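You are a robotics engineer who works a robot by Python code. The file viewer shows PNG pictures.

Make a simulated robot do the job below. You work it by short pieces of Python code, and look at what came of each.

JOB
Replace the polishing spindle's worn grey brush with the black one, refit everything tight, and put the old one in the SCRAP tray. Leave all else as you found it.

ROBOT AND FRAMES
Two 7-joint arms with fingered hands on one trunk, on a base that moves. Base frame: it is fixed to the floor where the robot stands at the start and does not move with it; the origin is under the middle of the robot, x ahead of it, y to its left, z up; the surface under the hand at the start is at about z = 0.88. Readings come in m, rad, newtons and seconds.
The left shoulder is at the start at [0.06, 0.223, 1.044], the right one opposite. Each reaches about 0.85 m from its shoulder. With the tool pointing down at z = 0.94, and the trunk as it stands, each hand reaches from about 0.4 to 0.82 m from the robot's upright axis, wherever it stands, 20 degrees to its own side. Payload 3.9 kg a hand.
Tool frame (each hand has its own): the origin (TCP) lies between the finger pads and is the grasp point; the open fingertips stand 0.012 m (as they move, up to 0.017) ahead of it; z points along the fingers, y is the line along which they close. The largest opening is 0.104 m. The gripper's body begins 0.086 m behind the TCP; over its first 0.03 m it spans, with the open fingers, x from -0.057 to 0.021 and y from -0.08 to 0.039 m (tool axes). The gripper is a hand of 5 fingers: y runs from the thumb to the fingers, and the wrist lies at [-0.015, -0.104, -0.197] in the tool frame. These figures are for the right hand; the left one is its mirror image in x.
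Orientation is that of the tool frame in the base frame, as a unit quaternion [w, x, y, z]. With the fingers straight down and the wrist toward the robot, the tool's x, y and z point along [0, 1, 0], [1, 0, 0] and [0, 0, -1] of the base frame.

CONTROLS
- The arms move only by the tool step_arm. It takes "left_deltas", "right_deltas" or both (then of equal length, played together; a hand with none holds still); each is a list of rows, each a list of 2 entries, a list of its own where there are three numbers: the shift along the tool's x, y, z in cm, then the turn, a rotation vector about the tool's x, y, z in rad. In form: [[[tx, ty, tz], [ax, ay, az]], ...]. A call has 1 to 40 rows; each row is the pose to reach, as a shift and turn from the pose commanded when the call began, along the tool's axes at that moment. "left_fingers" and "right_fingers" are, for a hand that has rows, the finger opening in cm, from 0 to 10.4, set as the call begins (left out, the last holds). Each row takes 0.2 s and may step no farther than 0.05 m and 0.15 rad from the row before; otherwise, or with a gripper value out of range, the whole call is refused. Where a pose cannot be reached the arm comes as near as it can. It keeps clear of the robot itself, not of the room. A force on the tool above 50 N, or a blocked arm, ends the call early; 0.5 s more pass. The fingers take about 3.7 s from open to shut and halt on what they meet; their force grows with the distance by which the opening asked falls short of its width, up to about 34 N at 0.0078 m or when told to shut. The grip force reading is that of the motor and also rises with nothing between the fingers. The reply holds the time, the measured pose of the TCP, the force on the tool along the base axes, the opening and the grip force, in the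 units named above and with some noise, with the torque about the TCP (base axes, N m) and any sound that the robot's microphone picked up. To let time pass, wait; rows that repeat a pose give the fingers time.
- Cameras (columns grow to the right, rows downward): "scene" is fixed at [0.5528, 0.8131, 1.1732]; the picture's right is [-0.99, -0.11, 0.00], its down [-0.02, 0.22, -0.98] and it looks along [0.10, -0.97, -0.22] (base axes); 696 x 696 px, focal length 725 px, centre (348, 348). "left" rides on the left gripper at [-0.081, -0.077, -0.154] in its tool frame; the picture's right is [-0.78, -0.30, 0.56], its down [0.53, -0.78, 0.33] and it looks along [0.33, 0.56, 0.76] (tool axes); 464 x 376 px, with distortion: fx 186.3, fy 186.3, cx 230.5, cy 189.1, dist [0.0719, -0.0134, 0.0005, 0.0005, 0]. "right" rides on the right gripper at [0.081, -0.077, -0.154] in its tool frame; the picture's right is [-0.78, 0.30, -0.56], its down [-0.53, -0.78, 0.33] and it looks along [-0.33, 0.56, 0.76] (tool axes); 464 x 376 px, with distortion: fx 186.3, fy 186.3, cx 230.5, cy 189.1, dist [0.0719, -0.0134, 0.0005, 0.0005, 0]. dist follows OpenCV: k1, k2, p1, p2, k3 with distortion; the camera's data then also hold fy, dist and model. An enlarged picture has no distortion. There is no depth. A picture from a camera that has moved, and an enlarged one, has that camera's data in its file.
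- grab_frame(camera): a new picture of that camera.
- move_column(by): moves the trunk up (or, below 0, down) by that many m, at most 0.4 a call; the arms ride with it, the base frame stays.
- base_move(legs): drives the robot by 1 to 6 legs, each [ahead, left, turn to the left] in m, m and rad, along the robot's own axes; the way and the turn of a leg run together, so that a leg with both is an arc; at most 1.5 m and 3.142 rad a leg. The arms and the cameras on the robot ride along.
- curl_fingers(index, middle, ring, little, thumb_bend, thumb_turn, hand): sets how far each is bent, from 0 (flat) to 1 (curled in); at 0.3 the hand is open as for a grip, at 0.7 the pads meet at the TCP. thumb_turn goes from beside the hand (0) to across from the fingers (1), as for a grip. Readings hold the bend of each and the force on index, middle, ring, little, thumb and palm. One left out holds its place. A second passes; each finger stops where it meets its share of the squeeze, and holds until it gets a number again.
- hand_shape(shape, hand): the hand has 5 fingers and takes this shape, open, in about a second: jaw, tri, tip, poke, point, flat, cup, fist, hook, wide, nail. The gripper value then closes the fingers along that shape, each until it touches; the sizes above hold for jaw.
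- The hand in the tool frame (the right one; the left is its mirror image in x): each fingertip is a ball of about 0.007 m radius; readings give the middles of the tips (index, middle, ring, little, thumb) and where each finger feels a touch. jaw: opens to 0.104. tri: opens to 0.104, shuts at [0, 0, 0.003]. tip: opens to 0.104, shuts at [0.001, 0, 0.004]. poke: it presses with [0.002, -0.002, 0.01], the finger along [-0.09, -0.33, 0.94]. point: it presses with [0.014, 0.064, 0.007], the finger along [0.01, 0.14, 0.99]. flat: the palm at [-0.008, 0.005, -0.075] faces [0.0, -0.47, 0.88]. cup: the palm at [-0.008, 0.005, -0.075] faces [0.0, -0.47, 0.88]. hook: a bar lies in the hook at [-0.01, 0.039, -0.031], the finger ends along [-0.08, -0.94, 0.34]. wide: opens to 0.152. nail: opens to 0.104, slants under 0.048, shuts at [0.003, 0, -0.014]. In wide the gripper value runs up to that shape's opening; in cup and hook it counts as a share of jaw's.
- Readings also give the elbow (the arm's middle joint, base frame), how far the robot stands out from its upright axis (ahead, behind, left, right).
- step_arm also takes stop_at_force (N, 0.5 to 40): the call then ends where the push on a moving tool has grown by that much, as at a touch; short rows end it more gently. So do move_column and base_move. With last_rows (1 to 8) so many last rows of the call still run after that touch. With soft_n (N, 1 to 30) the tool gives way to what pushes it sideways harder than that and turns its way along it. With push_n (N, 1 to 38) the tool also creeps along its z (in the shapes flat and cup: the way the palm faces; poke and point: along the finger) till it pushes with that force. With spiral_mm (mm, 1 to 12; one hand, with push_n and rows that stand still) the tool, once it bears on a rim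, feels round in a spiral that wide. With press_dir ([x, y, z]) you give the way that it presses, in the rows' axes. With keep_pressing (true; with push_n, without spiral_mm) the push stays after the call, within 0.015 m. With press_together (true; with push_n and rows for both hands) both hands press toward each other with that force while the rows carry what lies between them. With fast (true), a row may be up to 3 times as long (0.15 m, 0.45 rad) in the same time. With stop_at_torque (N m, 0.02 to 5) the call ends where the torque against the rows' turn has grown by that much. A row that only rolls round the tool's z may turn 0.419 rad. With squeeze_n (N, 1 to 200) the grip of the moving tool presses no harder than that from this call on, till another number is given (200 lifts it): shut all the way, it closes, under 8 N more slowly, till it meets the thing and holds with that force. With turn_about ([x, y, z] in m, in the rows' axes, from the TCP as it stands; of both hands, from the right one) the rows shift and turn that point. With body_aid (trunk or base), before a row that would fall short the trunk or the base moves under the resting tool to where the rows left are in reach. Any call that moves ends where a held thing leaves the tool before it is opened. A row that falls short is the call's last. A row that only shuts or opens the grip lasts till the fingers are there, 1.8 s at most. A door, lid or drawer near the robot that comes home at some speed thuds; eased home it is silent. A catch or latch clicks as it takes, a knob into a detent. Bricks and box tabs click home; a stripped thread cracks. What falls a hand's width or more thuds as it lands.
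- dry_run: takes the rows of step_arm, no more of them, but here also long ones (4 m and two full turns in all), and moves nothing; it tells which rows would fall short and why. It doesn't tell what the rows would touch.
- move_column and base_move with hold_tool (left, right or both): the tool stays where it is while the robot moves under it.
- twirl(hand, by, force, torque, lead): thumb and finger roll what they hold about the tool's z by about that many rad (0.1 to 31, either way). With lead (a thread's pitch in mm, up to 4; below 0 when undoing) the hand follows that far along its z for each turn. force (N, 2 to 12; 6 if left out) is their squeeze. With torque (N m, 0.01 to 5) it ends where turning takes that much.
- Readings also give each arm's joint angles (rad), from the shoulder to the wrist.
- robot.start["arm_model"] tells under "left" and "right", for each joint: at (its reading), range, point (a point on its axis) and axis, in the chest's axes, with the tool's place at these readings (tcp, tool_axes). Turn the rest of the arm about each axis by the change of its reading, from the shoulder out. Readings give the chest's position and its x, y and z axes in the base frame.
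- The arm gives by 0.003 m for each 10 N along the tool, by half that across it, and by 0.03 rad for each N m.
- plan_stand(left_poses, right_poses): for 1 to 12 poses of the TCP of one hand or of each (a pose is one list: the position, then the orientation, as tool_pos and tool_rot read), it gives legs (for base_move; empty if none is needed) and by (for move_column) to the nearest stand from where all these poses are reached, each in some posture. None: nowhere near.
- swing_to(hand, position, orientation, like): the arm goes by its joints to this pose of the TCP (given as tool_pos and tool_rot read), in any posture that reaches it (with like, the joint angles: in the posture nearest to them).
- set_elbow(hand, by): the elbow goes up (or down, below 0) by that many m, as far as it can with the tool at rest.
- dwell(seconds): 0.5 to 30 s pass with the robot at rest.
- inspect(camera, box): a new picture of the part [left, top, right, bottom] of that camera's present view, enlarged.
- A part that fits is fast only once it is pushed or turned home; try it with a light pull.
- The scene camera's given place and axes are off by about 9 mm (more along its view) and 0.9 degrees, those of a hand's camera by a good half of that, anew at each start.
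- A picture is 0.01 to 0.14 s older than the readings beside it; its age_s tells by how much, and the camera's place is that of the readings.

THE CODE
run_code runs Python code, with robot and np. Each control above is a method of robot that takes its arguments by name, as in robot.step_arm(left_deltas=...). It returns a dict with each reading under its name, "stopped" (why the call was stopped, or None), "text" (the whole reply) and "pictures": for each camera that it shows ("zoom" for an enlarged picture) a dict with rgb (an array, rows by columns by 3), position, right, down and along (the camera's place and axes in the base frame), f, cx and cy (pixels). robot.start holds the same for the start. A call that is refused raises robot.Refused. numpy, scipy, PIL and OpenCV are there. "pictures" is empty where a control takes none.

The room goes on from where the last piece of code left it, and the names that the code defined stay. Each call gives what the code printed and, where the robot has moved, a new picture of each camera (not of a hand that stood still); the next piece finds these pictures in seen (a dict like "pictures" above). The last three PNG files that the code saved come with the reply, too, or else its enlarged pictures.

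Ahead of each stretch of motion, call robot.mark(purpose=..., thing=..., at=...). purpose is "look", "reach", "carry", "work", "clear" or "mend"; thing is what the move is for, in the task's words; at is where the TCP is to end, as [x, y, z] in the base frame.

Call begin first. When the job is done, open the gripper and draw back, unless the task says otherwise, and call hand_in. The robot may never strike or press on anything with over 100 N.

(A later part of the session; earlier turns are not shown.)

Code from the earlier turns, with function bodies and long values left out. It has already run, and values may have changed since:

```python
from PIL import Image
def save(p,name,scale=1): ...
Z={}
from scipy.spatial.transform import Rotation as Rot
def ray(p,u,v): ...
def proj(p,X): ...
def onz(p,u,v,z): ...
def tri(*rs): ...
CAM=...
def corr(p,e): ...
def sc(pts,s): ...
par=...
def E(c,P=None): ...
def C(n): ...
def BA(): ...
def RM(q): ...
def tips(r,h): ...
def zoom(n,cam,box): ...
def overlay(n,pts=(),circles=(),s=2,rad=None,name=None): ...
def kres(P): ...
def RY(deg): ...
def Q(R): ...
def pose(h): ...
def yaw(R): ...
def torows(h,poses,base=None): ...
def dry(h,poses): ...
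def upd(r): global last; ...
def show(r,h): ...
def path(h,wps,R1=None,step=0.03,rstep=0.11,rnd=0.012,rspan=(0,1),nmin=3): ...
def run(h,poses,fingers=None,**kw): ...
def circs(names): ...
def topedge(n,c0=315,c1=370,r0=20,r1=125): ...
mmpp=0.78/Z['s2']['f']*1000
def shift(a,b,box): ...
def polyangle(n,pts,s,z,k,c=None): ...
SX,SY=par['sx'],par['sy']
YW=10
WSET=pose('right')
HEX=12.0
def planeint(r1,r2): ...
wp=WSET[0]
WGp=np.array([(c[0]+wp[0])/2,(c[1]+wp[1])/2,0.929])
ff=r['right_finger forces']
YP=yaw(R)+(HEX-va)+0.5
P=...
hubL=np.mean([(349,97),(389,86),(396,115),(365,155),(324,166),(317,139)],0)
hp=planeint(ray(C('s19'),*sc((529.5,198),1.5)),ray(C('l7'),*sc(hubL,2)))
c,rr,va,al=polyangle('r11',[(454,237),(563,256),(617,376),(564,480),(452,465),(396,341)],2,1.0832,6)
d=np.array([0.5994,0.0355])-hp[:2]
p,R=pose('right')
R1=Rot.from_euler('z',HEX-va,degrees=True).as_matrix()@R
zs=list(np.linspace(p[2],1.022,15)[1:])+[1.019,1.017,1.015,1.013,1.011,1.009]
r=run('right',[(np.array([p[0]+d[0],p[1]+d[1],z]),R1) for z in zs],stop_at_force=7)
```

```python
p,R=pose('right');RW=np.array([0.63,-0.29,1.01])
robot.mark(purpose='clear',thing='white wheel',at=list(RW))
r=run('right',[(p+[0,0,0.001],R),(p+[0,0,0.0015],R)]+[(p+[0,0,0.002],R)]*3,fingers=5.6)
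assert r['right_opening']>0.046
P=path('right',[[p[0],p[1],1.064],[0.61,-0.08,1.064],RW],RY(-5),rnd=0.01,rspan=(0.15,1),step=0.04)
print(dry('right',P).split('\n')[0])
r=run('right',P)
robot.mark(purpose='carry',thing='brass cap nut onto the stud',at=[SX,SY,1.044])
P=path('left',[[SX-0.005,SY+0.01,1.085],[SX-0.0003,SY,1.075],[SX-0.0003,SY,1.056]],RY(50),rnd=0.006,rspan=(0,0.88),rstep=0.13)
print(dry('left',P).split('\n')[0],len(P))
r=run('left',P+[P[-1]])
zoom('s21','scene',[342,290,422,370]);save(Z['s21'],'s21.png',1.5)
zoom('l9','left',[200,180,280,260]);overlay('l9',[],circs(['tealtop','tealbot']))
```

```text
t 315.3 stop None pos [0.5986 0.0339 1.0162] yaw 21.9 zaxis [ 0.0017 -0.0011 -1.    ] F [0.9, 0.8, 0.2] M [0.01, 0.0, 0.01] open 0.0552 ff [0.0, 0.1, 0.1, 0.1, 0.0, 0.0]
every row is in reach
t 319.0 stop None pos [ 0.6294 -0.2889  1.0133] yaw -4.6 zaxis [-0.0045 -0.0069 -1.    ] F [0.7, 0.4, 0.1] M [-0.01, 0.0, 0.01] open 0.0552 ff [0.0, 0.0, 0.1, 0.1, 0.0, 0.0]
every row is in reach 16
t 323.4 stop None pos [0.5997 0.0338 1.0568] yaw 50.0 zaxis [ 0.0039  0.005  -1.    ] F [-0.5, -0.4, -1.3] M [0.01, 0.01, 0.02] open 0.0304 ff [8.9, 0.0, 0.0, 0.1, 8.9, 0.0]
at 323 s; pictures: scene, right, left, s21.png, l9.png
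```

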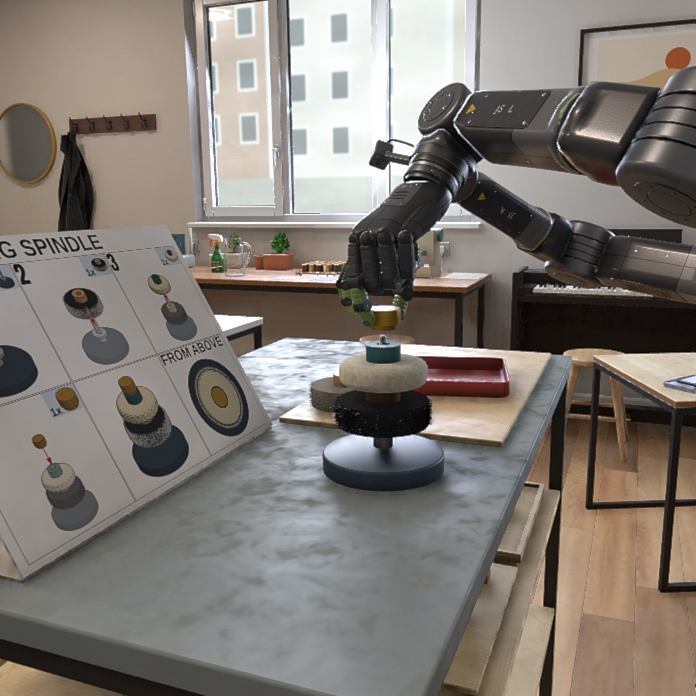

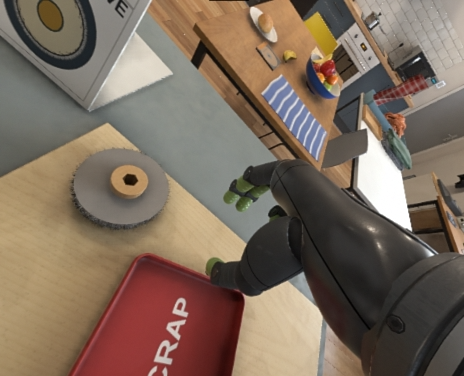

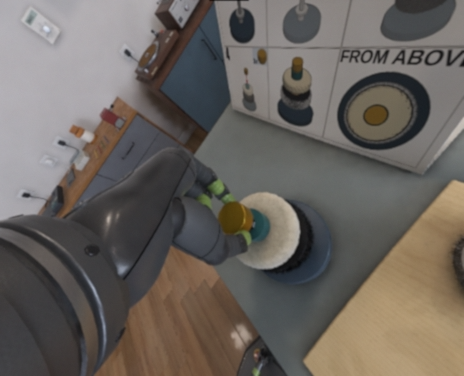

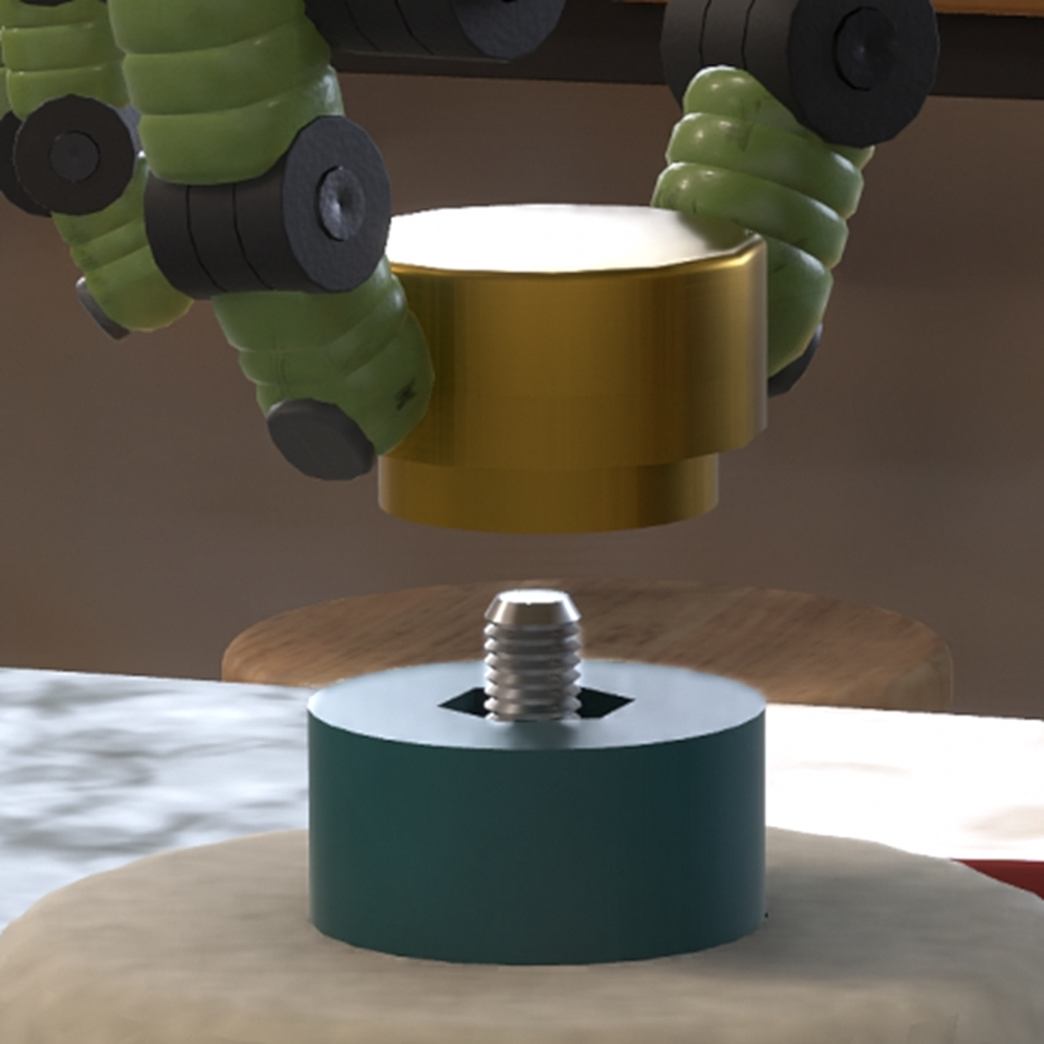

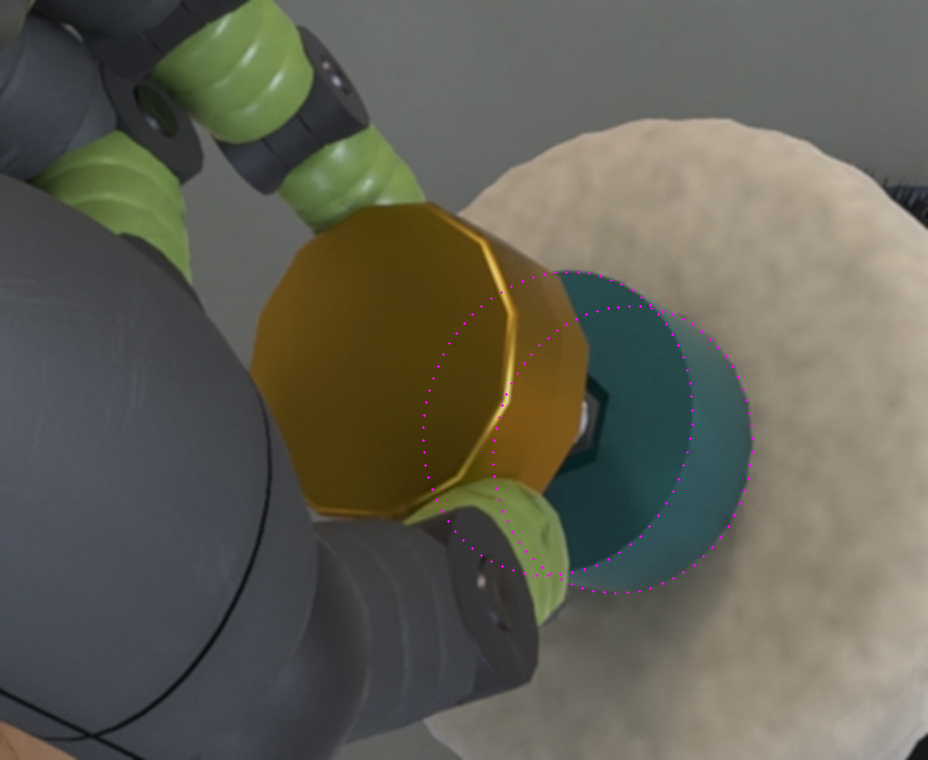

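```python
def ony(n,uv,s,y):
    o,d=ray(C(n),*sc(uv,s));return o+d*(y-o[1])/d[1]
top=ony('s21',(549,238),1.5,SY);bot=ony('s21',(548.5,501),1.5,SY);st=ony('s21',(533,597),1.5,SY);print(top,bot,st)
c,rr,va,al=polyangle('l9',[(367,206),(431,203),(487,240),(516,312),(509,404),(464,478),(392,519),(317,514),(260,318),(303,246)],2,top[2]-0.0003,12);print(c,rr,va)
d=np.array([st[0]-bot[0],SY-c[1]]);print(d)
assert np.linalg.norm(d)<0.003
p,R=pose('left');R1=RY(50)
zs=[1.054,1.052,1.0505,1.049,1.0475,1.046,1.0445,1.043,1.0415,1.040,1.0385]
r=run('left',[(np.array([p[0]+d[0],p[1]+d[1],z]),R1) for z in zs],stop_at_force=4)
zoom('s22','scene',[322,305,446,445]);print((topedge('s2')-topedge('s22'))*mmpp)
zoom('s23','scene',[342,290,422,370]);save(Z['s23'],'s23.png',1.5)
```

```text
[0.5981 0.033  1.0608] [0.5982 0.033  1.0389] [0.5995 0.033  1.0309]
[0.5987 0.0335] [0.0177 0.0178 0.0177 0.0174 0.0177 0.0177 0.0176 0.0178 0.0175 0.0177] 5.093418982108839
[ 0.0013 -0.0005]
t 326.0 stop stopped in row 10 (left hand): the force on the tool changed by as much as was asked; the commanded pose now lies on the row's line, as far along as the tool got pos [0.6013 0.0325 1.044 ] yaw 49.9 zaxis [-0.0014 -0.0038 -1.    ] F [0.9, 0.9, 0.2] M [0.07, -0.03, 0.02] open 0.0304 ff [9.9, 0.0, 0.0, 0.0, 8.6, 0.0]
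[4.8123 5.0442]
at 326 s; pictures: scene, left, s23.png
```

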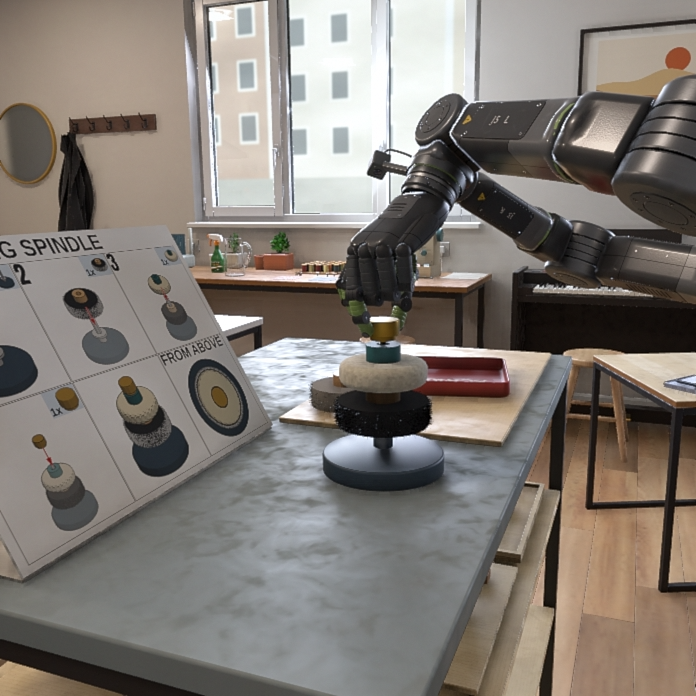

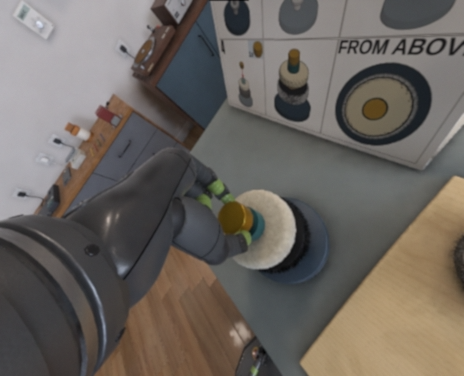

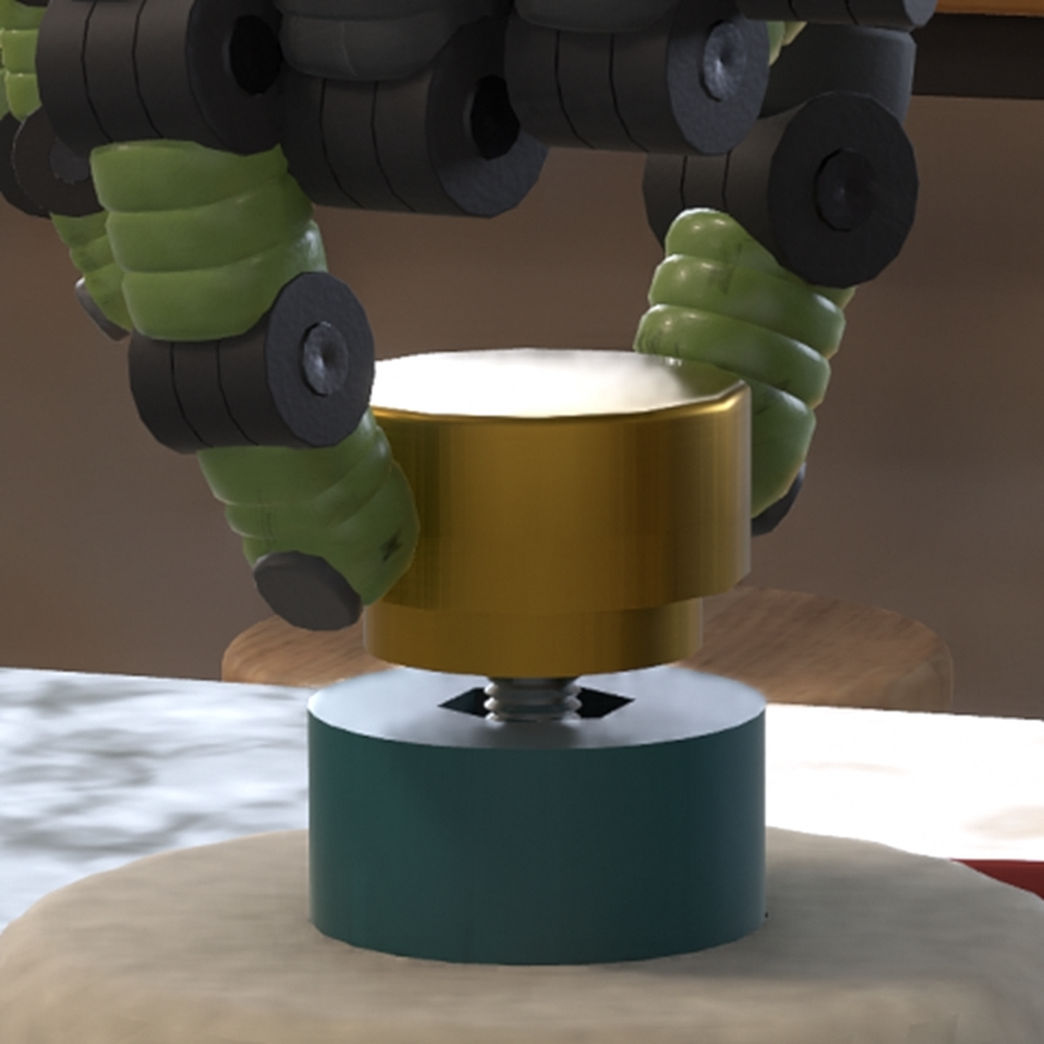

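```python
robot.mark(purpose='work',thing='screw the brass cap nut on',at=[SX,SY,1.0395])
def roll(deg,n,dz=0.,**kw):
    t=np.arange(1,n+1)/n;f=0.6*t+0.4*(3*t**2-2*t**3)
    r=upd(robot.step_arm(left_deltas=[[[0,0,float(dz*100*a)],[0,0,float(np.radians(deg)*a)]] for a in f],**kw));show(r,'left');return r
def rise(n='sx'):
    zoom(n,'scene',[322,305,446,445]);return (topedge('s2')-topedge(n))*mmpp
r=roll(110,16,push_n=3,turn_about=[0.0005,-0.0009,0])
print(r['text'][-200:]);print(r['left_fingertips'],r.get('left_touch'))
print(rise());save(Z['sx'],'sx.png',1.3)
zoom('l10','left',[200,180,280,260]);overlay('l10',[],circs(['tealtop','tealbot']))
```

```text
t 329.6 stop None pos [0.6001 0.0319 1.0434] yaw -60.1 zaxis [-0.0024  0.0014 -1.    ] F [0.0, 0.4, 2.4] M [0.03, -0.02, 0.03] open 0.0305 ff [9.3, 0.0, 0.0, 0.0, 10.0, 0.0]
ding: [-0.0008, 0.0014, 0.005]
stands out: [0.697, 0.424, 0.404, 0.524]
chest position: [0.0219, -0.0013, 1.0522]
chest axes: [[0.9847, 0.0002, -0.1741], [0.0, 1.0, 0.0009], [0.1741, -0.0008, 0.9847]]
[[-0.0008, 0.021, 0.0038], [0.0083, -0.0018, -0.0591], [0.0256, -0.0052, -0.0654], [0.0367, -0.0062, -0.0714], [0.0017, -0.0238, 0.0033]] [[-0.0001, 0.0175, 0.0041], None, None, None, [0.0018, -0.0181, 0.004]]
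[4.4274 4.5971]
at 330 s; pictures: scene, left, sx.png, l10.png
```

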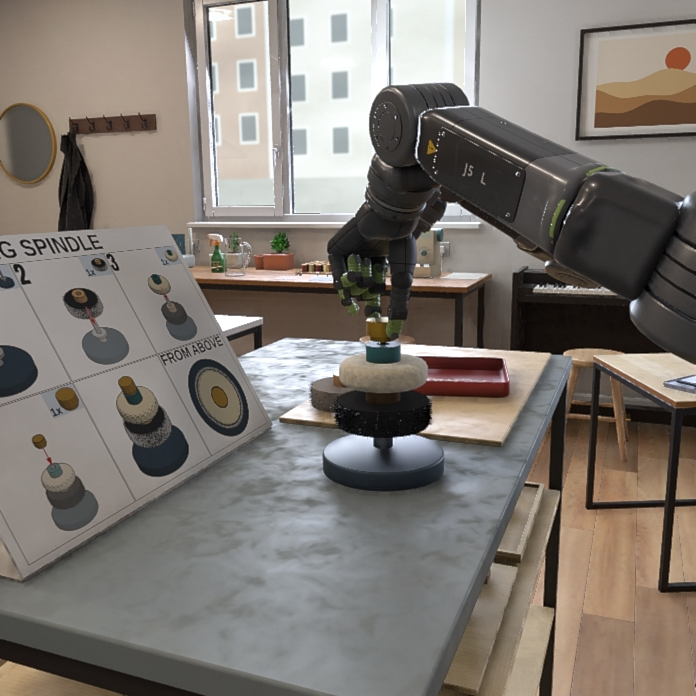

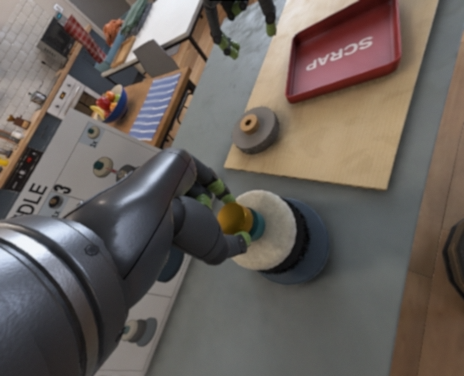

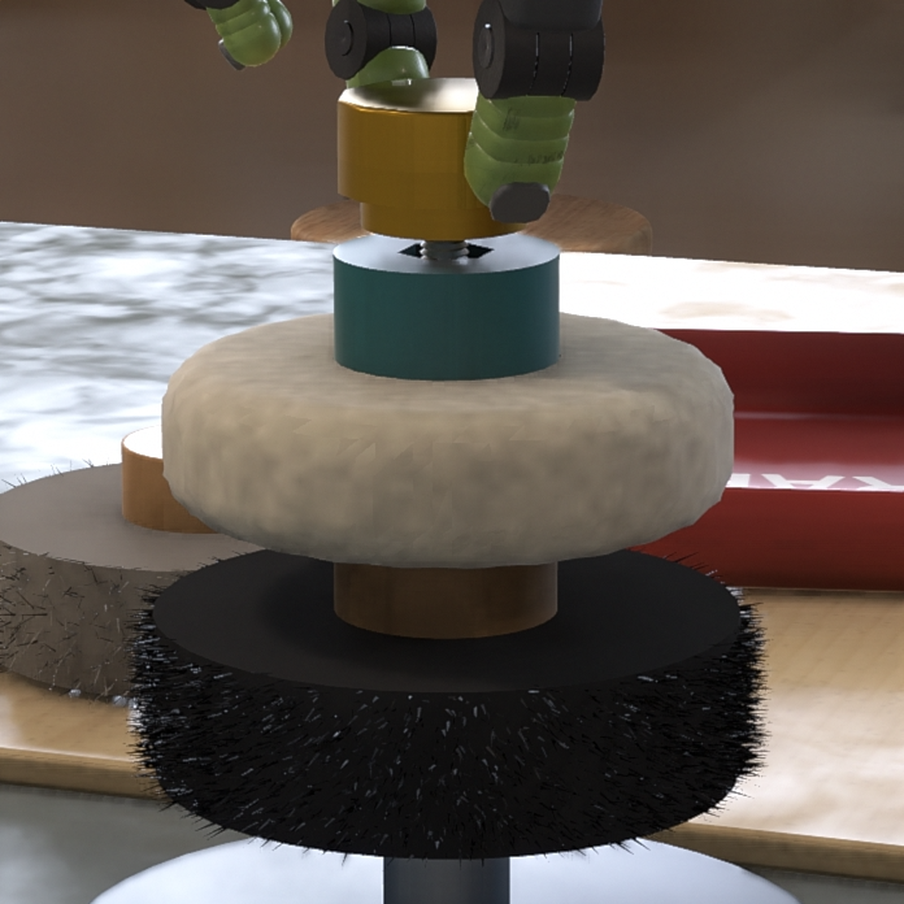

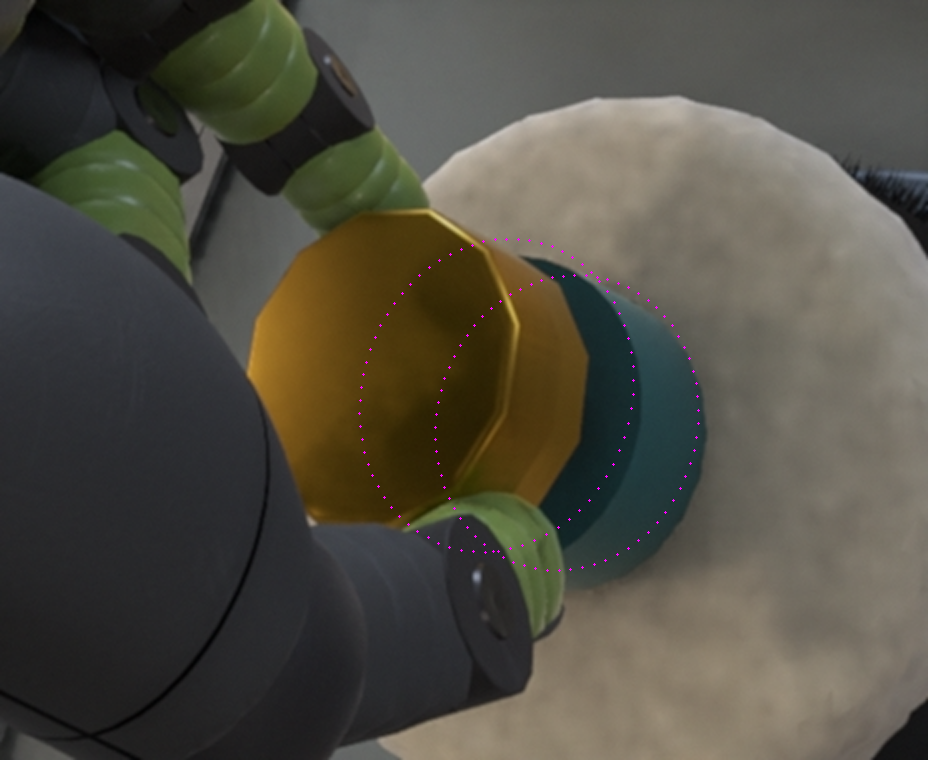

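```python
def prof(n):
    t=np.arange(1,n+1)/n;return 0.6*t+0.4*(3*t**2-2*t**3)
def back(deg,z,corr_xy=(0,0)):
    p,R=pose('left');d=[float(a) for a in R.T@np.array([corr_xy[0],corr_xy[1],z-p[2]])*100]
    n=max(3,int(np.ceil(np.radians(deg)/0.27)))
    rows=[[[0,0,0],[0,0,0]],[d,[0,0,-0.05]]]+[[d,[0,0,float(-0.05-(np.radians(deg)-0.05)*a)]] for a in prof(n)]
    r=upd(robot.step_arm(left_deltas=rows,left_fingers=4.5));show(r,'left');return r
def grip(n=10):
    r=upd(robot.step_arm(left_deltas=[[[0,0,0],[0,0,0]]],left_fingers=0,squeeze_n=n));show(r,'left');return r
h=4.5
for k in range(2):
    r=back(120,1.0392+h/1000-0.0003);pa=pose('left')[0]
    r=grip()
    r=roll(120,9,stop_at_torque=0.15);pb=pose('left')[0]
    h=rise().mean();print('rise',h,(pa+pb)/2)
    if r['stopped']: break
save(Z['sx'],'sx.png',1.3)
```

```text
t 333.5 stop None pos [0.6006 0.0308 1.0406] yaw 60.0 zaxis [ 0.0004 -0.0063 -1.    ] F [-0.2, -0.3, -0.2] M [0.03, -0.01, 0.02] open 0.0445 ff [0.1, 0.1, 0.0, 0.0, 0.0, 0.0]
t 336.0 stop None pos [0.6003 0.0309 1.0403] yaw 60.0 zaxis [ 0.0004 -0.0063 -1.    ] F [1.2, 1.1, -0.7] M [0.02, -0.01, -0.01] open 0.0319 ff [9.4, 0.0, 0.0, 0.1, 7.5, 0.0]
t 338.3 stop None pos [0.5986 0.034  1.0423] yaw -60.0 zaxis [ 0.0005 -0.0019 -1.    ] F [-1.0, 2.6, -1.6] M [0.05, 0.01, 0.05] open 0.0307 ff [7.2, 0.1, 0.0, 0.0, 9.7, 0.1]
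rise 4.181946765295086 [0.5996 0.0324 1.0414]
t 341.6 stop None pos [0.5989 0.0302 1.0439] yaw 60.1 zaxis [ 0.0039 -0.001  -1.    ] F [-0.2, 0.3, 0.6] M [-0.02, 0.03, 0.0] open 0.0451 ff [0.1, 0.0, 0.1, 0.1, 0.1, 0.0]
t 343.1 stop None pos [0.5987 0.0313 1.0434] yaw 60.0 zaxis [ 0.0019 -0.0005 -1.    ] F [0.0, -0.6, -0.6] M [0.03, -0.03, 0.01] open 0.0313 ff [8.8, 0.0, 0.0, 0.0, 8.3, 0.0]
t 345.3 stop None pos [0.5993 0.033  1.0429] yaw -59.9 zaxis [ 0.0026 -0.0097 -1.    ] F [-1.8, 4.1, 0.7] M [0.05, 0.04, 0.07] open 0.0311 ff [6.3, 0.1, 0.1, 0.1, 11.3, 0.1]
rise 3.778168681981288 [0.5991 0.0316 1.0434]
at 345 s; pictures: scene, sx.png
```

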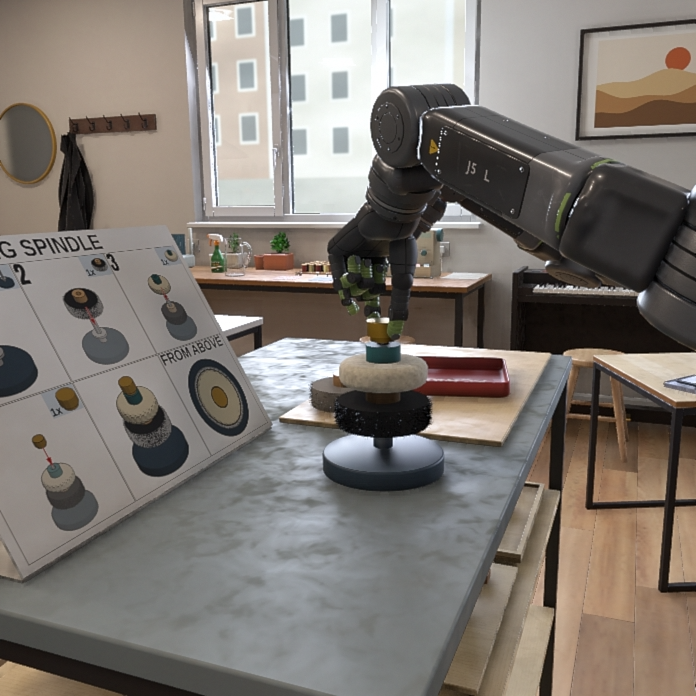

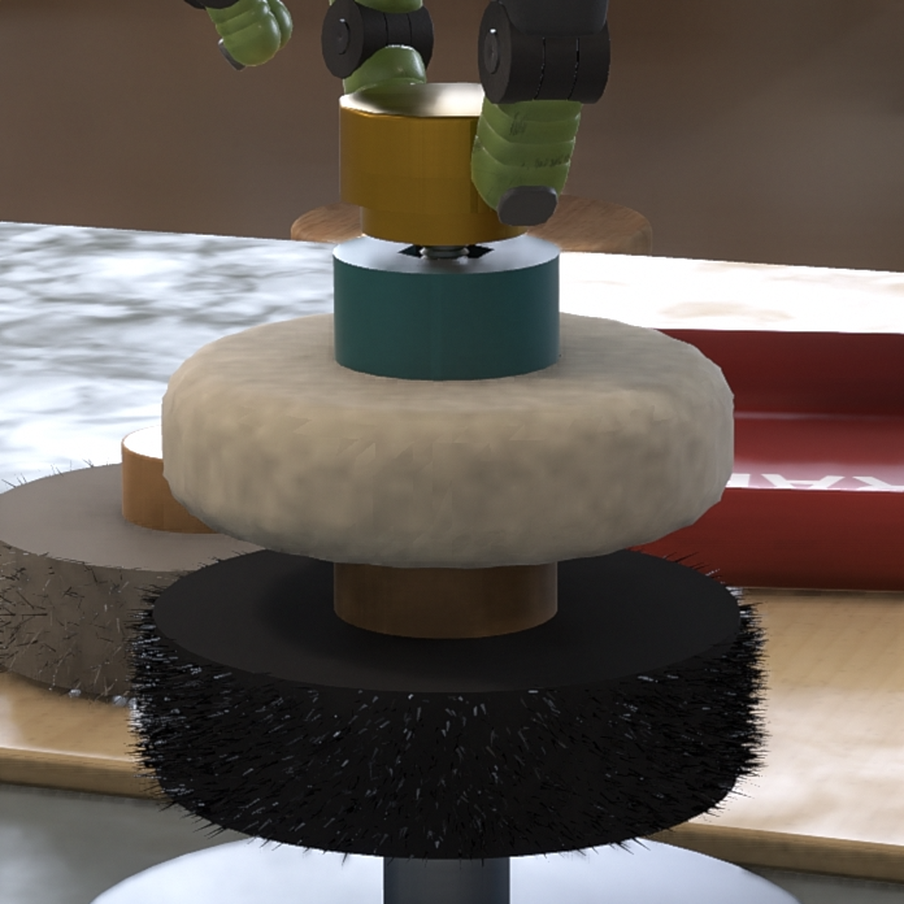

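```python
cxy=(-0.0002,0.0014)
for k in range(11):
    z=pose('left')[0][2];zt=1.0392+h/1000-0.0003
    r=back(120,z-0.0004+0.3*(zt-z+0.0004),cxy);cxy=(0,0)
    r=grip()
    if max(r['left_finger forces'])<5: print('no grip');break
    r=roll(120,9 if h>0.7 else 18,stop_at_torque=0.16)
    h2=rise().mean();print('rise',h2)
    F=np.array(r['left_contact_force'])
    stop=r['stopped'] or h-h2<0.2 or np.linalg.norm(F)>7
    h=h2
    if stop: break
    if np.linalg.norm(F[:2])>3: cxy=tuple(F[:2]*0.0002)
print(r['text'][:300])
save(Z['sx'],'sx.png',1.3)
```

```text
t 349.7 stop None pos [0.5994 0.0315 1.0427] yaw 60.0 zaxis [-0.0044 -0.0009 -1.    ] F [-0.8, -0.6, 0.1] M [0.01, 0.02, -0.03] open 0.0435 ff [0.0, 0.0, 0.1, 0.1, 0.0, 0.1]
t 351.2 stop None pos [0.6009 0.0334 1.0409] yaw 60.0 zaxis [-0.003  -0.0033 -1.    ] F [1.0, 3.0, -0.1] M [0.02, 0.01, -0.03] open 0.0281 ff [10.9, 0.1, 0.1, 0.0, 7.9, 0.1]
t 353.5 stop None pos [0.5995 0.0324 1.0411] yaw -60.2 zaxis [ 0.0035 -0.0053 -1.    ] F [0.1, -0.4, -0.6] M [0.02, -0.03, 0.07] open 0.0276 ff [10.4, 0.0, 0.1, 0.0, 9.3, 0.0]
rise 3.3890259539856853
t 357.0 stop None pos [0.5992 0.0328 1.0444] yaw 60.1 zaxis [ 0.0019 -0.0005 -1.    ] F [-0.4, -0.6, 0.3] M [0.0, -0.02, 0.0] open 0.0448 ff [0.0, 0.0, 0.0, 0.0, 0.0, 0.0]
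t 358.5 stop None pos [0.5993 0.0332 1.0443] yaw 60.1 zaxis [ 0.0019 -0.0005 -1.    ] F [-0.6, 0.9, 0.4] M [0.03, 0.0, -0.01] open 0.032 ff [10.1, 0.0, 0.0, 0.0, 9.0, 0.0]
t 361.1 stop None pos [0.6003 0.0338 1.0436] yaw -60.3 zaxis [-0.0028 -0.0049 -1.    ] F [1.2, 2.7, -0.6] M [0.05, 0.02, 0.02] open 0.031 ff [8.0, 0.0, 0.1, 0.0, 10.3, 0.1]
rise 2.969755161752814
t 364.4 stop None pos [0.5998 0.0336 1.0436] yaw 60.2 zaxis [-0.003  -0.0034 -1.    ] F [0.3, -0.4, -0.2] M [0.0, -0.07, 0.0] open 0.0442 ff [0.1, 0.0, 0.0, 0.0, 0.0, 0.0]
t 365.9 stop None pos [0.6004 0.0336 1.0435] yaw 60.0 zaxis [-0.003  -0.0033 -1.    ] F [0.8, 1.0, -0.2] M [0.03, -0.04, 0.0] open 0.0303 ff [9.2, 0.1, 0.0, 0.0, 8.1, 0.0]
t 368.2 stop None pos [0.6004 0.0335 1.0433] yaw -59.9 zaxis [-0.0009 -0.0044 -1.    ] F [2.5, 2.3, -0.6] M [0.01, -0.04, 0.05] open 0.0296 ff [8.6, 0.0, 0.1, 0.1, 9.3, 0.0]
rise 2.5469784097569406
t 371.7 stop None pos [0.5998 0.033  1.0408] yaw 60.0 zaxis [-0.004  -0.0072 -1.    ] F [-0.7, -0.1, 0.6] M [-0.03, -0.03, -0.01] open 0.0439 ff [0.0, 0.0, 0.0, 0.0, 0.0, 0.1]
t 373.2 stop None pos [0.5998 0.0336 1.0401] yaw 59.9 zaxis [-0.0059 -0.0067 -1.    ] F [1.6, 2.4, 0.0] M [0.02, -0.01, -0.03] open 0.0297 ff [11.1, 0.0, 0.1, 0.1, 9.1, 0.0]
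t 375.5 stop None pos [0.6007 0.0334 1.0398] yaw -60.3 zaxis [-0.0019 -0.0005 -1.    ] F [-0.4, 0.5, -0.5] M [0.02, 0.02, 0.04] open 0.0292 ff [9.6, 0.0, 0.1, 0.0, 10.2, 0.0]
rise 2.152167963504745
t 378.8 stop None pos [0.6004 0.035  1.0414] yaw 60.0 zaxis [-0.0005 -0.0019 -1.    ] F [0.0, 0.1, -0.1] M [-0.01, 0.02, -0.02] open 0.0442 ff [0.1, 0.1, 0.0, 0.0, 0.1, 0.0]
t 380.3 stop None pos [0.5993 0.0344 1.041 ] yaw 59.9 zaxis [ 0.  0. -1.] F [1.3, 1.3, 0.2] M [0.04, 0.0, -0.02] open 0.0294 ff [10.7, 0.0, 0.1, 0.0, 9.0, 0.0]
t 382.7 stop None pos [0.6016 0.0324 1.0405] yaw -60.0 zaxis [-0.0053 -0.0035 -1.    ] F [0.5, -1.0, 0.5] M [-0.04, -0.03, 0.03] open 0.0286 ff [10.5, 0.0, 0.0, 0.0, 8.8, 0.0]
rise 1.7231245323071995
t 386.0 stop None pos [0.5997 0.0313 1.0413] yaw 60.1 zaxis [ 0.0039 -0.001  -1.    ] F [-0.1, -0.3, -0.7] M [0.04, 0.01, 0.0] open 0.0454 ff [0.0, 0.0, 0.1, 0.0, 0.0, 0.0]
t 387.7 stop None pos [0.6001 0.0318 1.0415] yaw 60.0 zaxis [ 0.0019 -0.0005 -1.    ] F [0.6, -0.9, 0.8] M [0.02, 0.01, 0.03] open 0.0285 ff [9.2, 0.0, 0.1, 0.0, 9.1, 0.0]
t 390.0 stop None pos [0.5995 0.0331 1.0414] yaw -60.2 zaxis [ 0.0005 -0.0019 -1.    ] F [-1.9, 0.4, 0.3] M [-0.02, -0.04, 0.05] open 0.0305 ff [8.9, 0.1, 0.0, 0.0, 9.3, 0.1]
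rise 1.3404667878279384
t 393.3 stop None pos [0.5999 0.0328 1.041 ] yaw 60.1 zaxis [ 0.0009 -0.0044 -1.    ] F [-0.3, -0.1, 0.3] M [-0.03, 0.01, -0.04] open 0.0451 ff [0.0, 0.1, 0.1, 0.1, 0.0, 0.0]
t 394.8 stop None pos [0.6013 0.0341 1.0399] yaw 59.9 zaxis [-0.0005 -0.0019 -1.    ] F [1.9, 0.5, 0.8] M [0.04, -0.05, 0.02] open 0.0299 ff [9.3, 0.0, 0.1, 0.0, 8.1, 0.0]
t 397.0 stop None pos [0.5988 0.0324 1.039 ] yaw -59.7 zaxis [ 0.  0. -1.] F [-0.2, 0.5, 1.1] M [0.05, 0.02, 0.08] open 0.0301 ff [9.0, 0.1, 0.0, 0.0, 9.8, 0.0]
rise 0.9303842619906608
t 400.5 stop None pos [0.5995 0.033  1.0393] yaw 60.1 zaxis [ 0.0009 -0.0044 -1.    ] F [0.1, 0.3, 0.2] M [0.0, 0.03, 0.0] open 0.0441 ff [0.1, 0.1, 0.0, 0.0, 0.0, 0.1]
t 401.8 stop None pos [0.5997 0.0327 1.0392] yaw 59.9 zaxis [ 0.0014 -0.0025 -1.    ] F [0.2, -0.3, -0.8] M [-0.03, 0.01, 0.06] open 0.0291 ff [9.9, 0.0, 0.0, 0.0, 9.3, 0.0]
t 404.1 stop None pos [0.5996 0.0326 1.0388] yaw -59.9 zaxis [ 0.001  -0.0039 -1.    ] F [-0.5, 0.9, 0.2] M [0.04, 0.03, 0.06] open 0.0293 ff [9.7, 0.1, 0.1, 0.0, 10.3, 0.1]
rise 0.531722666087616
t 407.5 stop None pos [0.5998 0.0325 1.039 ] yaw 60.3 zaxis [ 0.0028 -0.0049 -1.    ] F [-0.2, 0.3, -0.4] M [-0.02, 0.01, 0.01] open 0.044 ff [0.1, 0.0, 0.0, 0.0, 0.1, 0.1]
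t 409.0 stop None pos [0.6013 0.0336 1.0402] yaw 60.2 zaxis [ 0.0028 -0.0049 -1.    ] F [1.6, -0.6, 0.9] M [-0.02, -0.01, 0.0] open 0.0305 ff [9.9, 0.0, 0.0, 0.0, 8.5, 0.0]
t 413.0 stop None pos [0.6    0.0324 1.0397] yaw -60.0 zaxis [ 0.0024 -0.0014 -1.    ] F [-2.2, -0.8, -0.2] M [0.0, 0.02, 0.06] open 0.0309 ff [9.4, 0.0, 0.0, 0.0, 10.0, 0.0]
rise 0.11354079184493412
t 416.4 stop None pos [0.6006 0.0333 1.0391] yaw 60.5 zaxis [ 0.0009 -0.0044 -1.    ] F [0.7, -0.6, 0.0] M [0.05, -0.02, 0.01] open 0.0444 ff [0.0, 0.0, 0.0, 0.1, 0.0, 0.0]
t 417.9 stop None pos [0.6004 0.0331 1.038 ] yaw 60.2 zaxis [ 0.0028 -0.0049 -1.    ] F [2.1, 1.7, -0.1] M [0.03, -0.01, 0.0] open 0.0284 ff [10.6, 0.0, 0.1, 0.0, 8.2, 0.0]
t 422.8 stop stopped in row 16 (left hand): the torque grew by the amount asked; the commanded pose is now the measured one pos [0.5999 0.0327 1.0382] yaw -42.5 zaxis [-0.0008  0.0018 -1.    ] F [-1.1, -1.6, 0.6] M [-0.04, -0.01, 0.15] open 0.0284 ff [9.4, 0.0, 0.2, 0.0, 9.7, 0.0]
rise -0.2133693200820082
t: 422.8
left_tool_pos: [0.5999, 0.0327, 1.0382]
left_tool_rot: [-0.001, 0.915, 0.403, 0.0]
left_contact_force: [-1.1, -1.6, 0.6]
left_moment: [-0.04, -0.01, 0.15]
left_opening: 0.0284
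left_grasp_force: 9.7
left_shape: tip
left_bend: [0.58, 1.0, 1.0, 1.0, 0.57, 1.0]
left_finger forces: [9.4, 0.0, 0.
at 423 s; pictures: scene, left, sx.png
```

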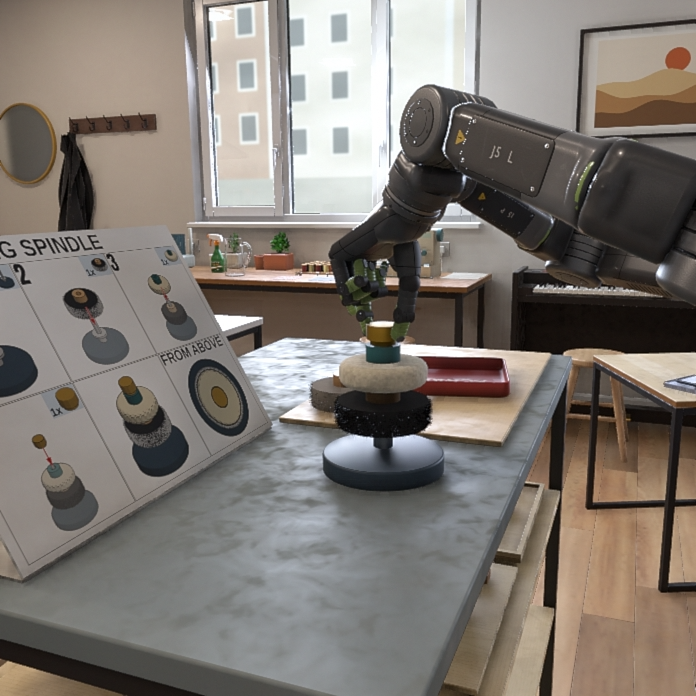

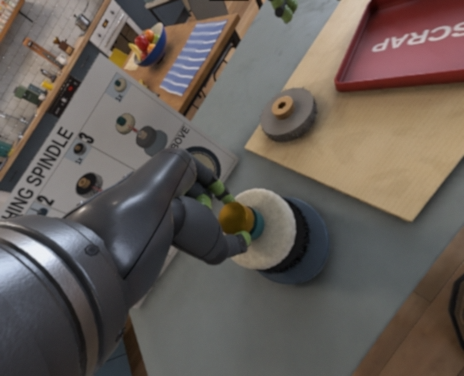

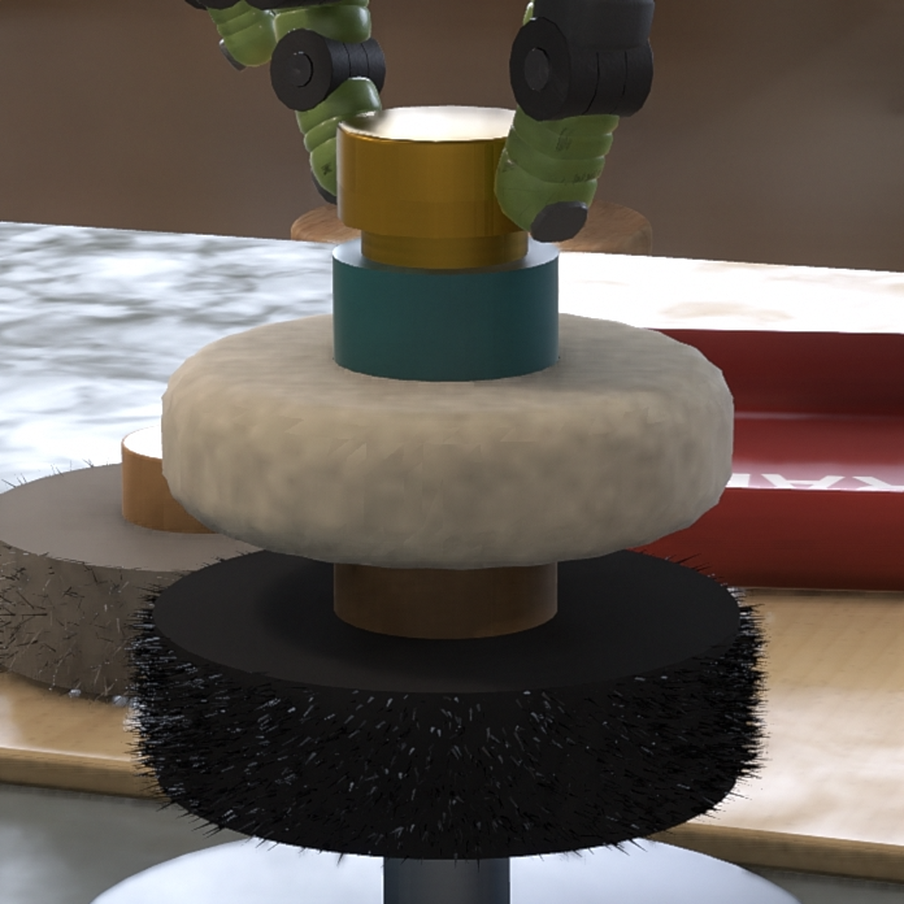

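```python
zoom('l11','left',[200,180,280,260]);Z['t0']=Z['sx'];CAM['t0']='scene'
robot.mark(purpose='work',thing='tighten the brass cap nut',at=[SX,SY,1.0385])
rows=[[[0,0,0],[0,0,0]]]*3+[[[0,0,0],[0,0,0.03*k]] for k in range(1,21)]
r=upd(robot.step_arm(left_deltas=rows,left_fingers=0,squeeze_n=24,stop_at_torque=0.27));show(r,'left');print(r['text'][:900]);print(r['text'][-200:])
print(rise())
zoom('l12','left',[200,180,280,260])
Image.fromarray(np.hstack([Z['l11']['rgb'],Z['l12']['rgb']])).resize((1856,760),Image.LANCZOS).save('cmp2.png')
Image.fromarray(np.hstack([Z['t0']['rgb'],Z['sx']['rgb']])).save('cmp.png')
print(shift('t0','sx',[260,545,430,640]),shift('t0','sx',[260,330,430,420]))
```

```text
t 429.3 stop stopped in row 20 (left hand): the torque grew by the amount asked; the commanded pose is now the measured one pos [0.6004 0.033  1.0381] yaw -69.0 zaxis [-0.0039 -0.0007 -1.    ] F [-1.1, 1.1, -0.8] M [-0.02, -0.04, 0.35] open 0.0262 ff [24.2, 0.0, 0.0, 0.0, 25.4, 0.0]
t: 429.3
left_tool_pos: [0.6004, 0.033, 1.0381]
left_tool_rot: [0.0, 0.983, 0.182, -0.002]
left_contact_force: [-1.1, 1.1, -0.8]
left_moment: [-0.02, -0.04, 0.35]
left_opening: 0.0262
left_grasp_force: 23.8
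left_shape: tip
left_bend: [0.59, 1.0, 1.0, 1.0, 0.57, 1.0]
left_finger forces: [24.2, 0.0, 0.0, 0.0, 25.4, 0.0]
left_fingertips: [[-0.0008, 0.021, 0.004], [0.0089, -0.003, -0.0588], [0.0249, -0.0048, -0.0666], [0.0365, -0.0049, -0.0711], [-0.0005, -0.0228, 0.0034]]
left_touch: [[-0.0011, 0.0176, 0.0042], -, -, -, [-0.0004, -0.0189, 0.0031]]
left_joint angles: [1.963, 0.36, -1.316, 1.108, 1.871, -1.363, -0.396]
left_elbow: [0.3649, 0.3206, 1.1241]
right_tool_pos: [0.6299, -0.2898, 1.0123]
right_tool_rot: [0.001, 0.736, 0.677, -0.003]
right_contact_force: [-0.4, 0.0, 0.2]
right_moment: [0.01, 0.0, 0.01]
right_opening: 0.0552
right_grasp_force: 0.0
right_shape: tri
right_bend: [0.49, 0.
6]
chest axes: [[0.9852, 0.0002, -0.1715], [0.0, 1.0, 0.0008], [0.1715, -0.0008, 0.9852]]
stopped in row 20 (left hand): the torque grew by the amount asked; the commanded pose is now the measured one
[ 5.4401 -0.2143]
(array([-2.2932, -0.2166], dtype=float32), 0.32794117510906345) (array([-3.4153,  0.1419], dtype=float32), 0.9566929222271247)
at 429 s; pictures: scene, left, cmp2.png, cmp.png
```

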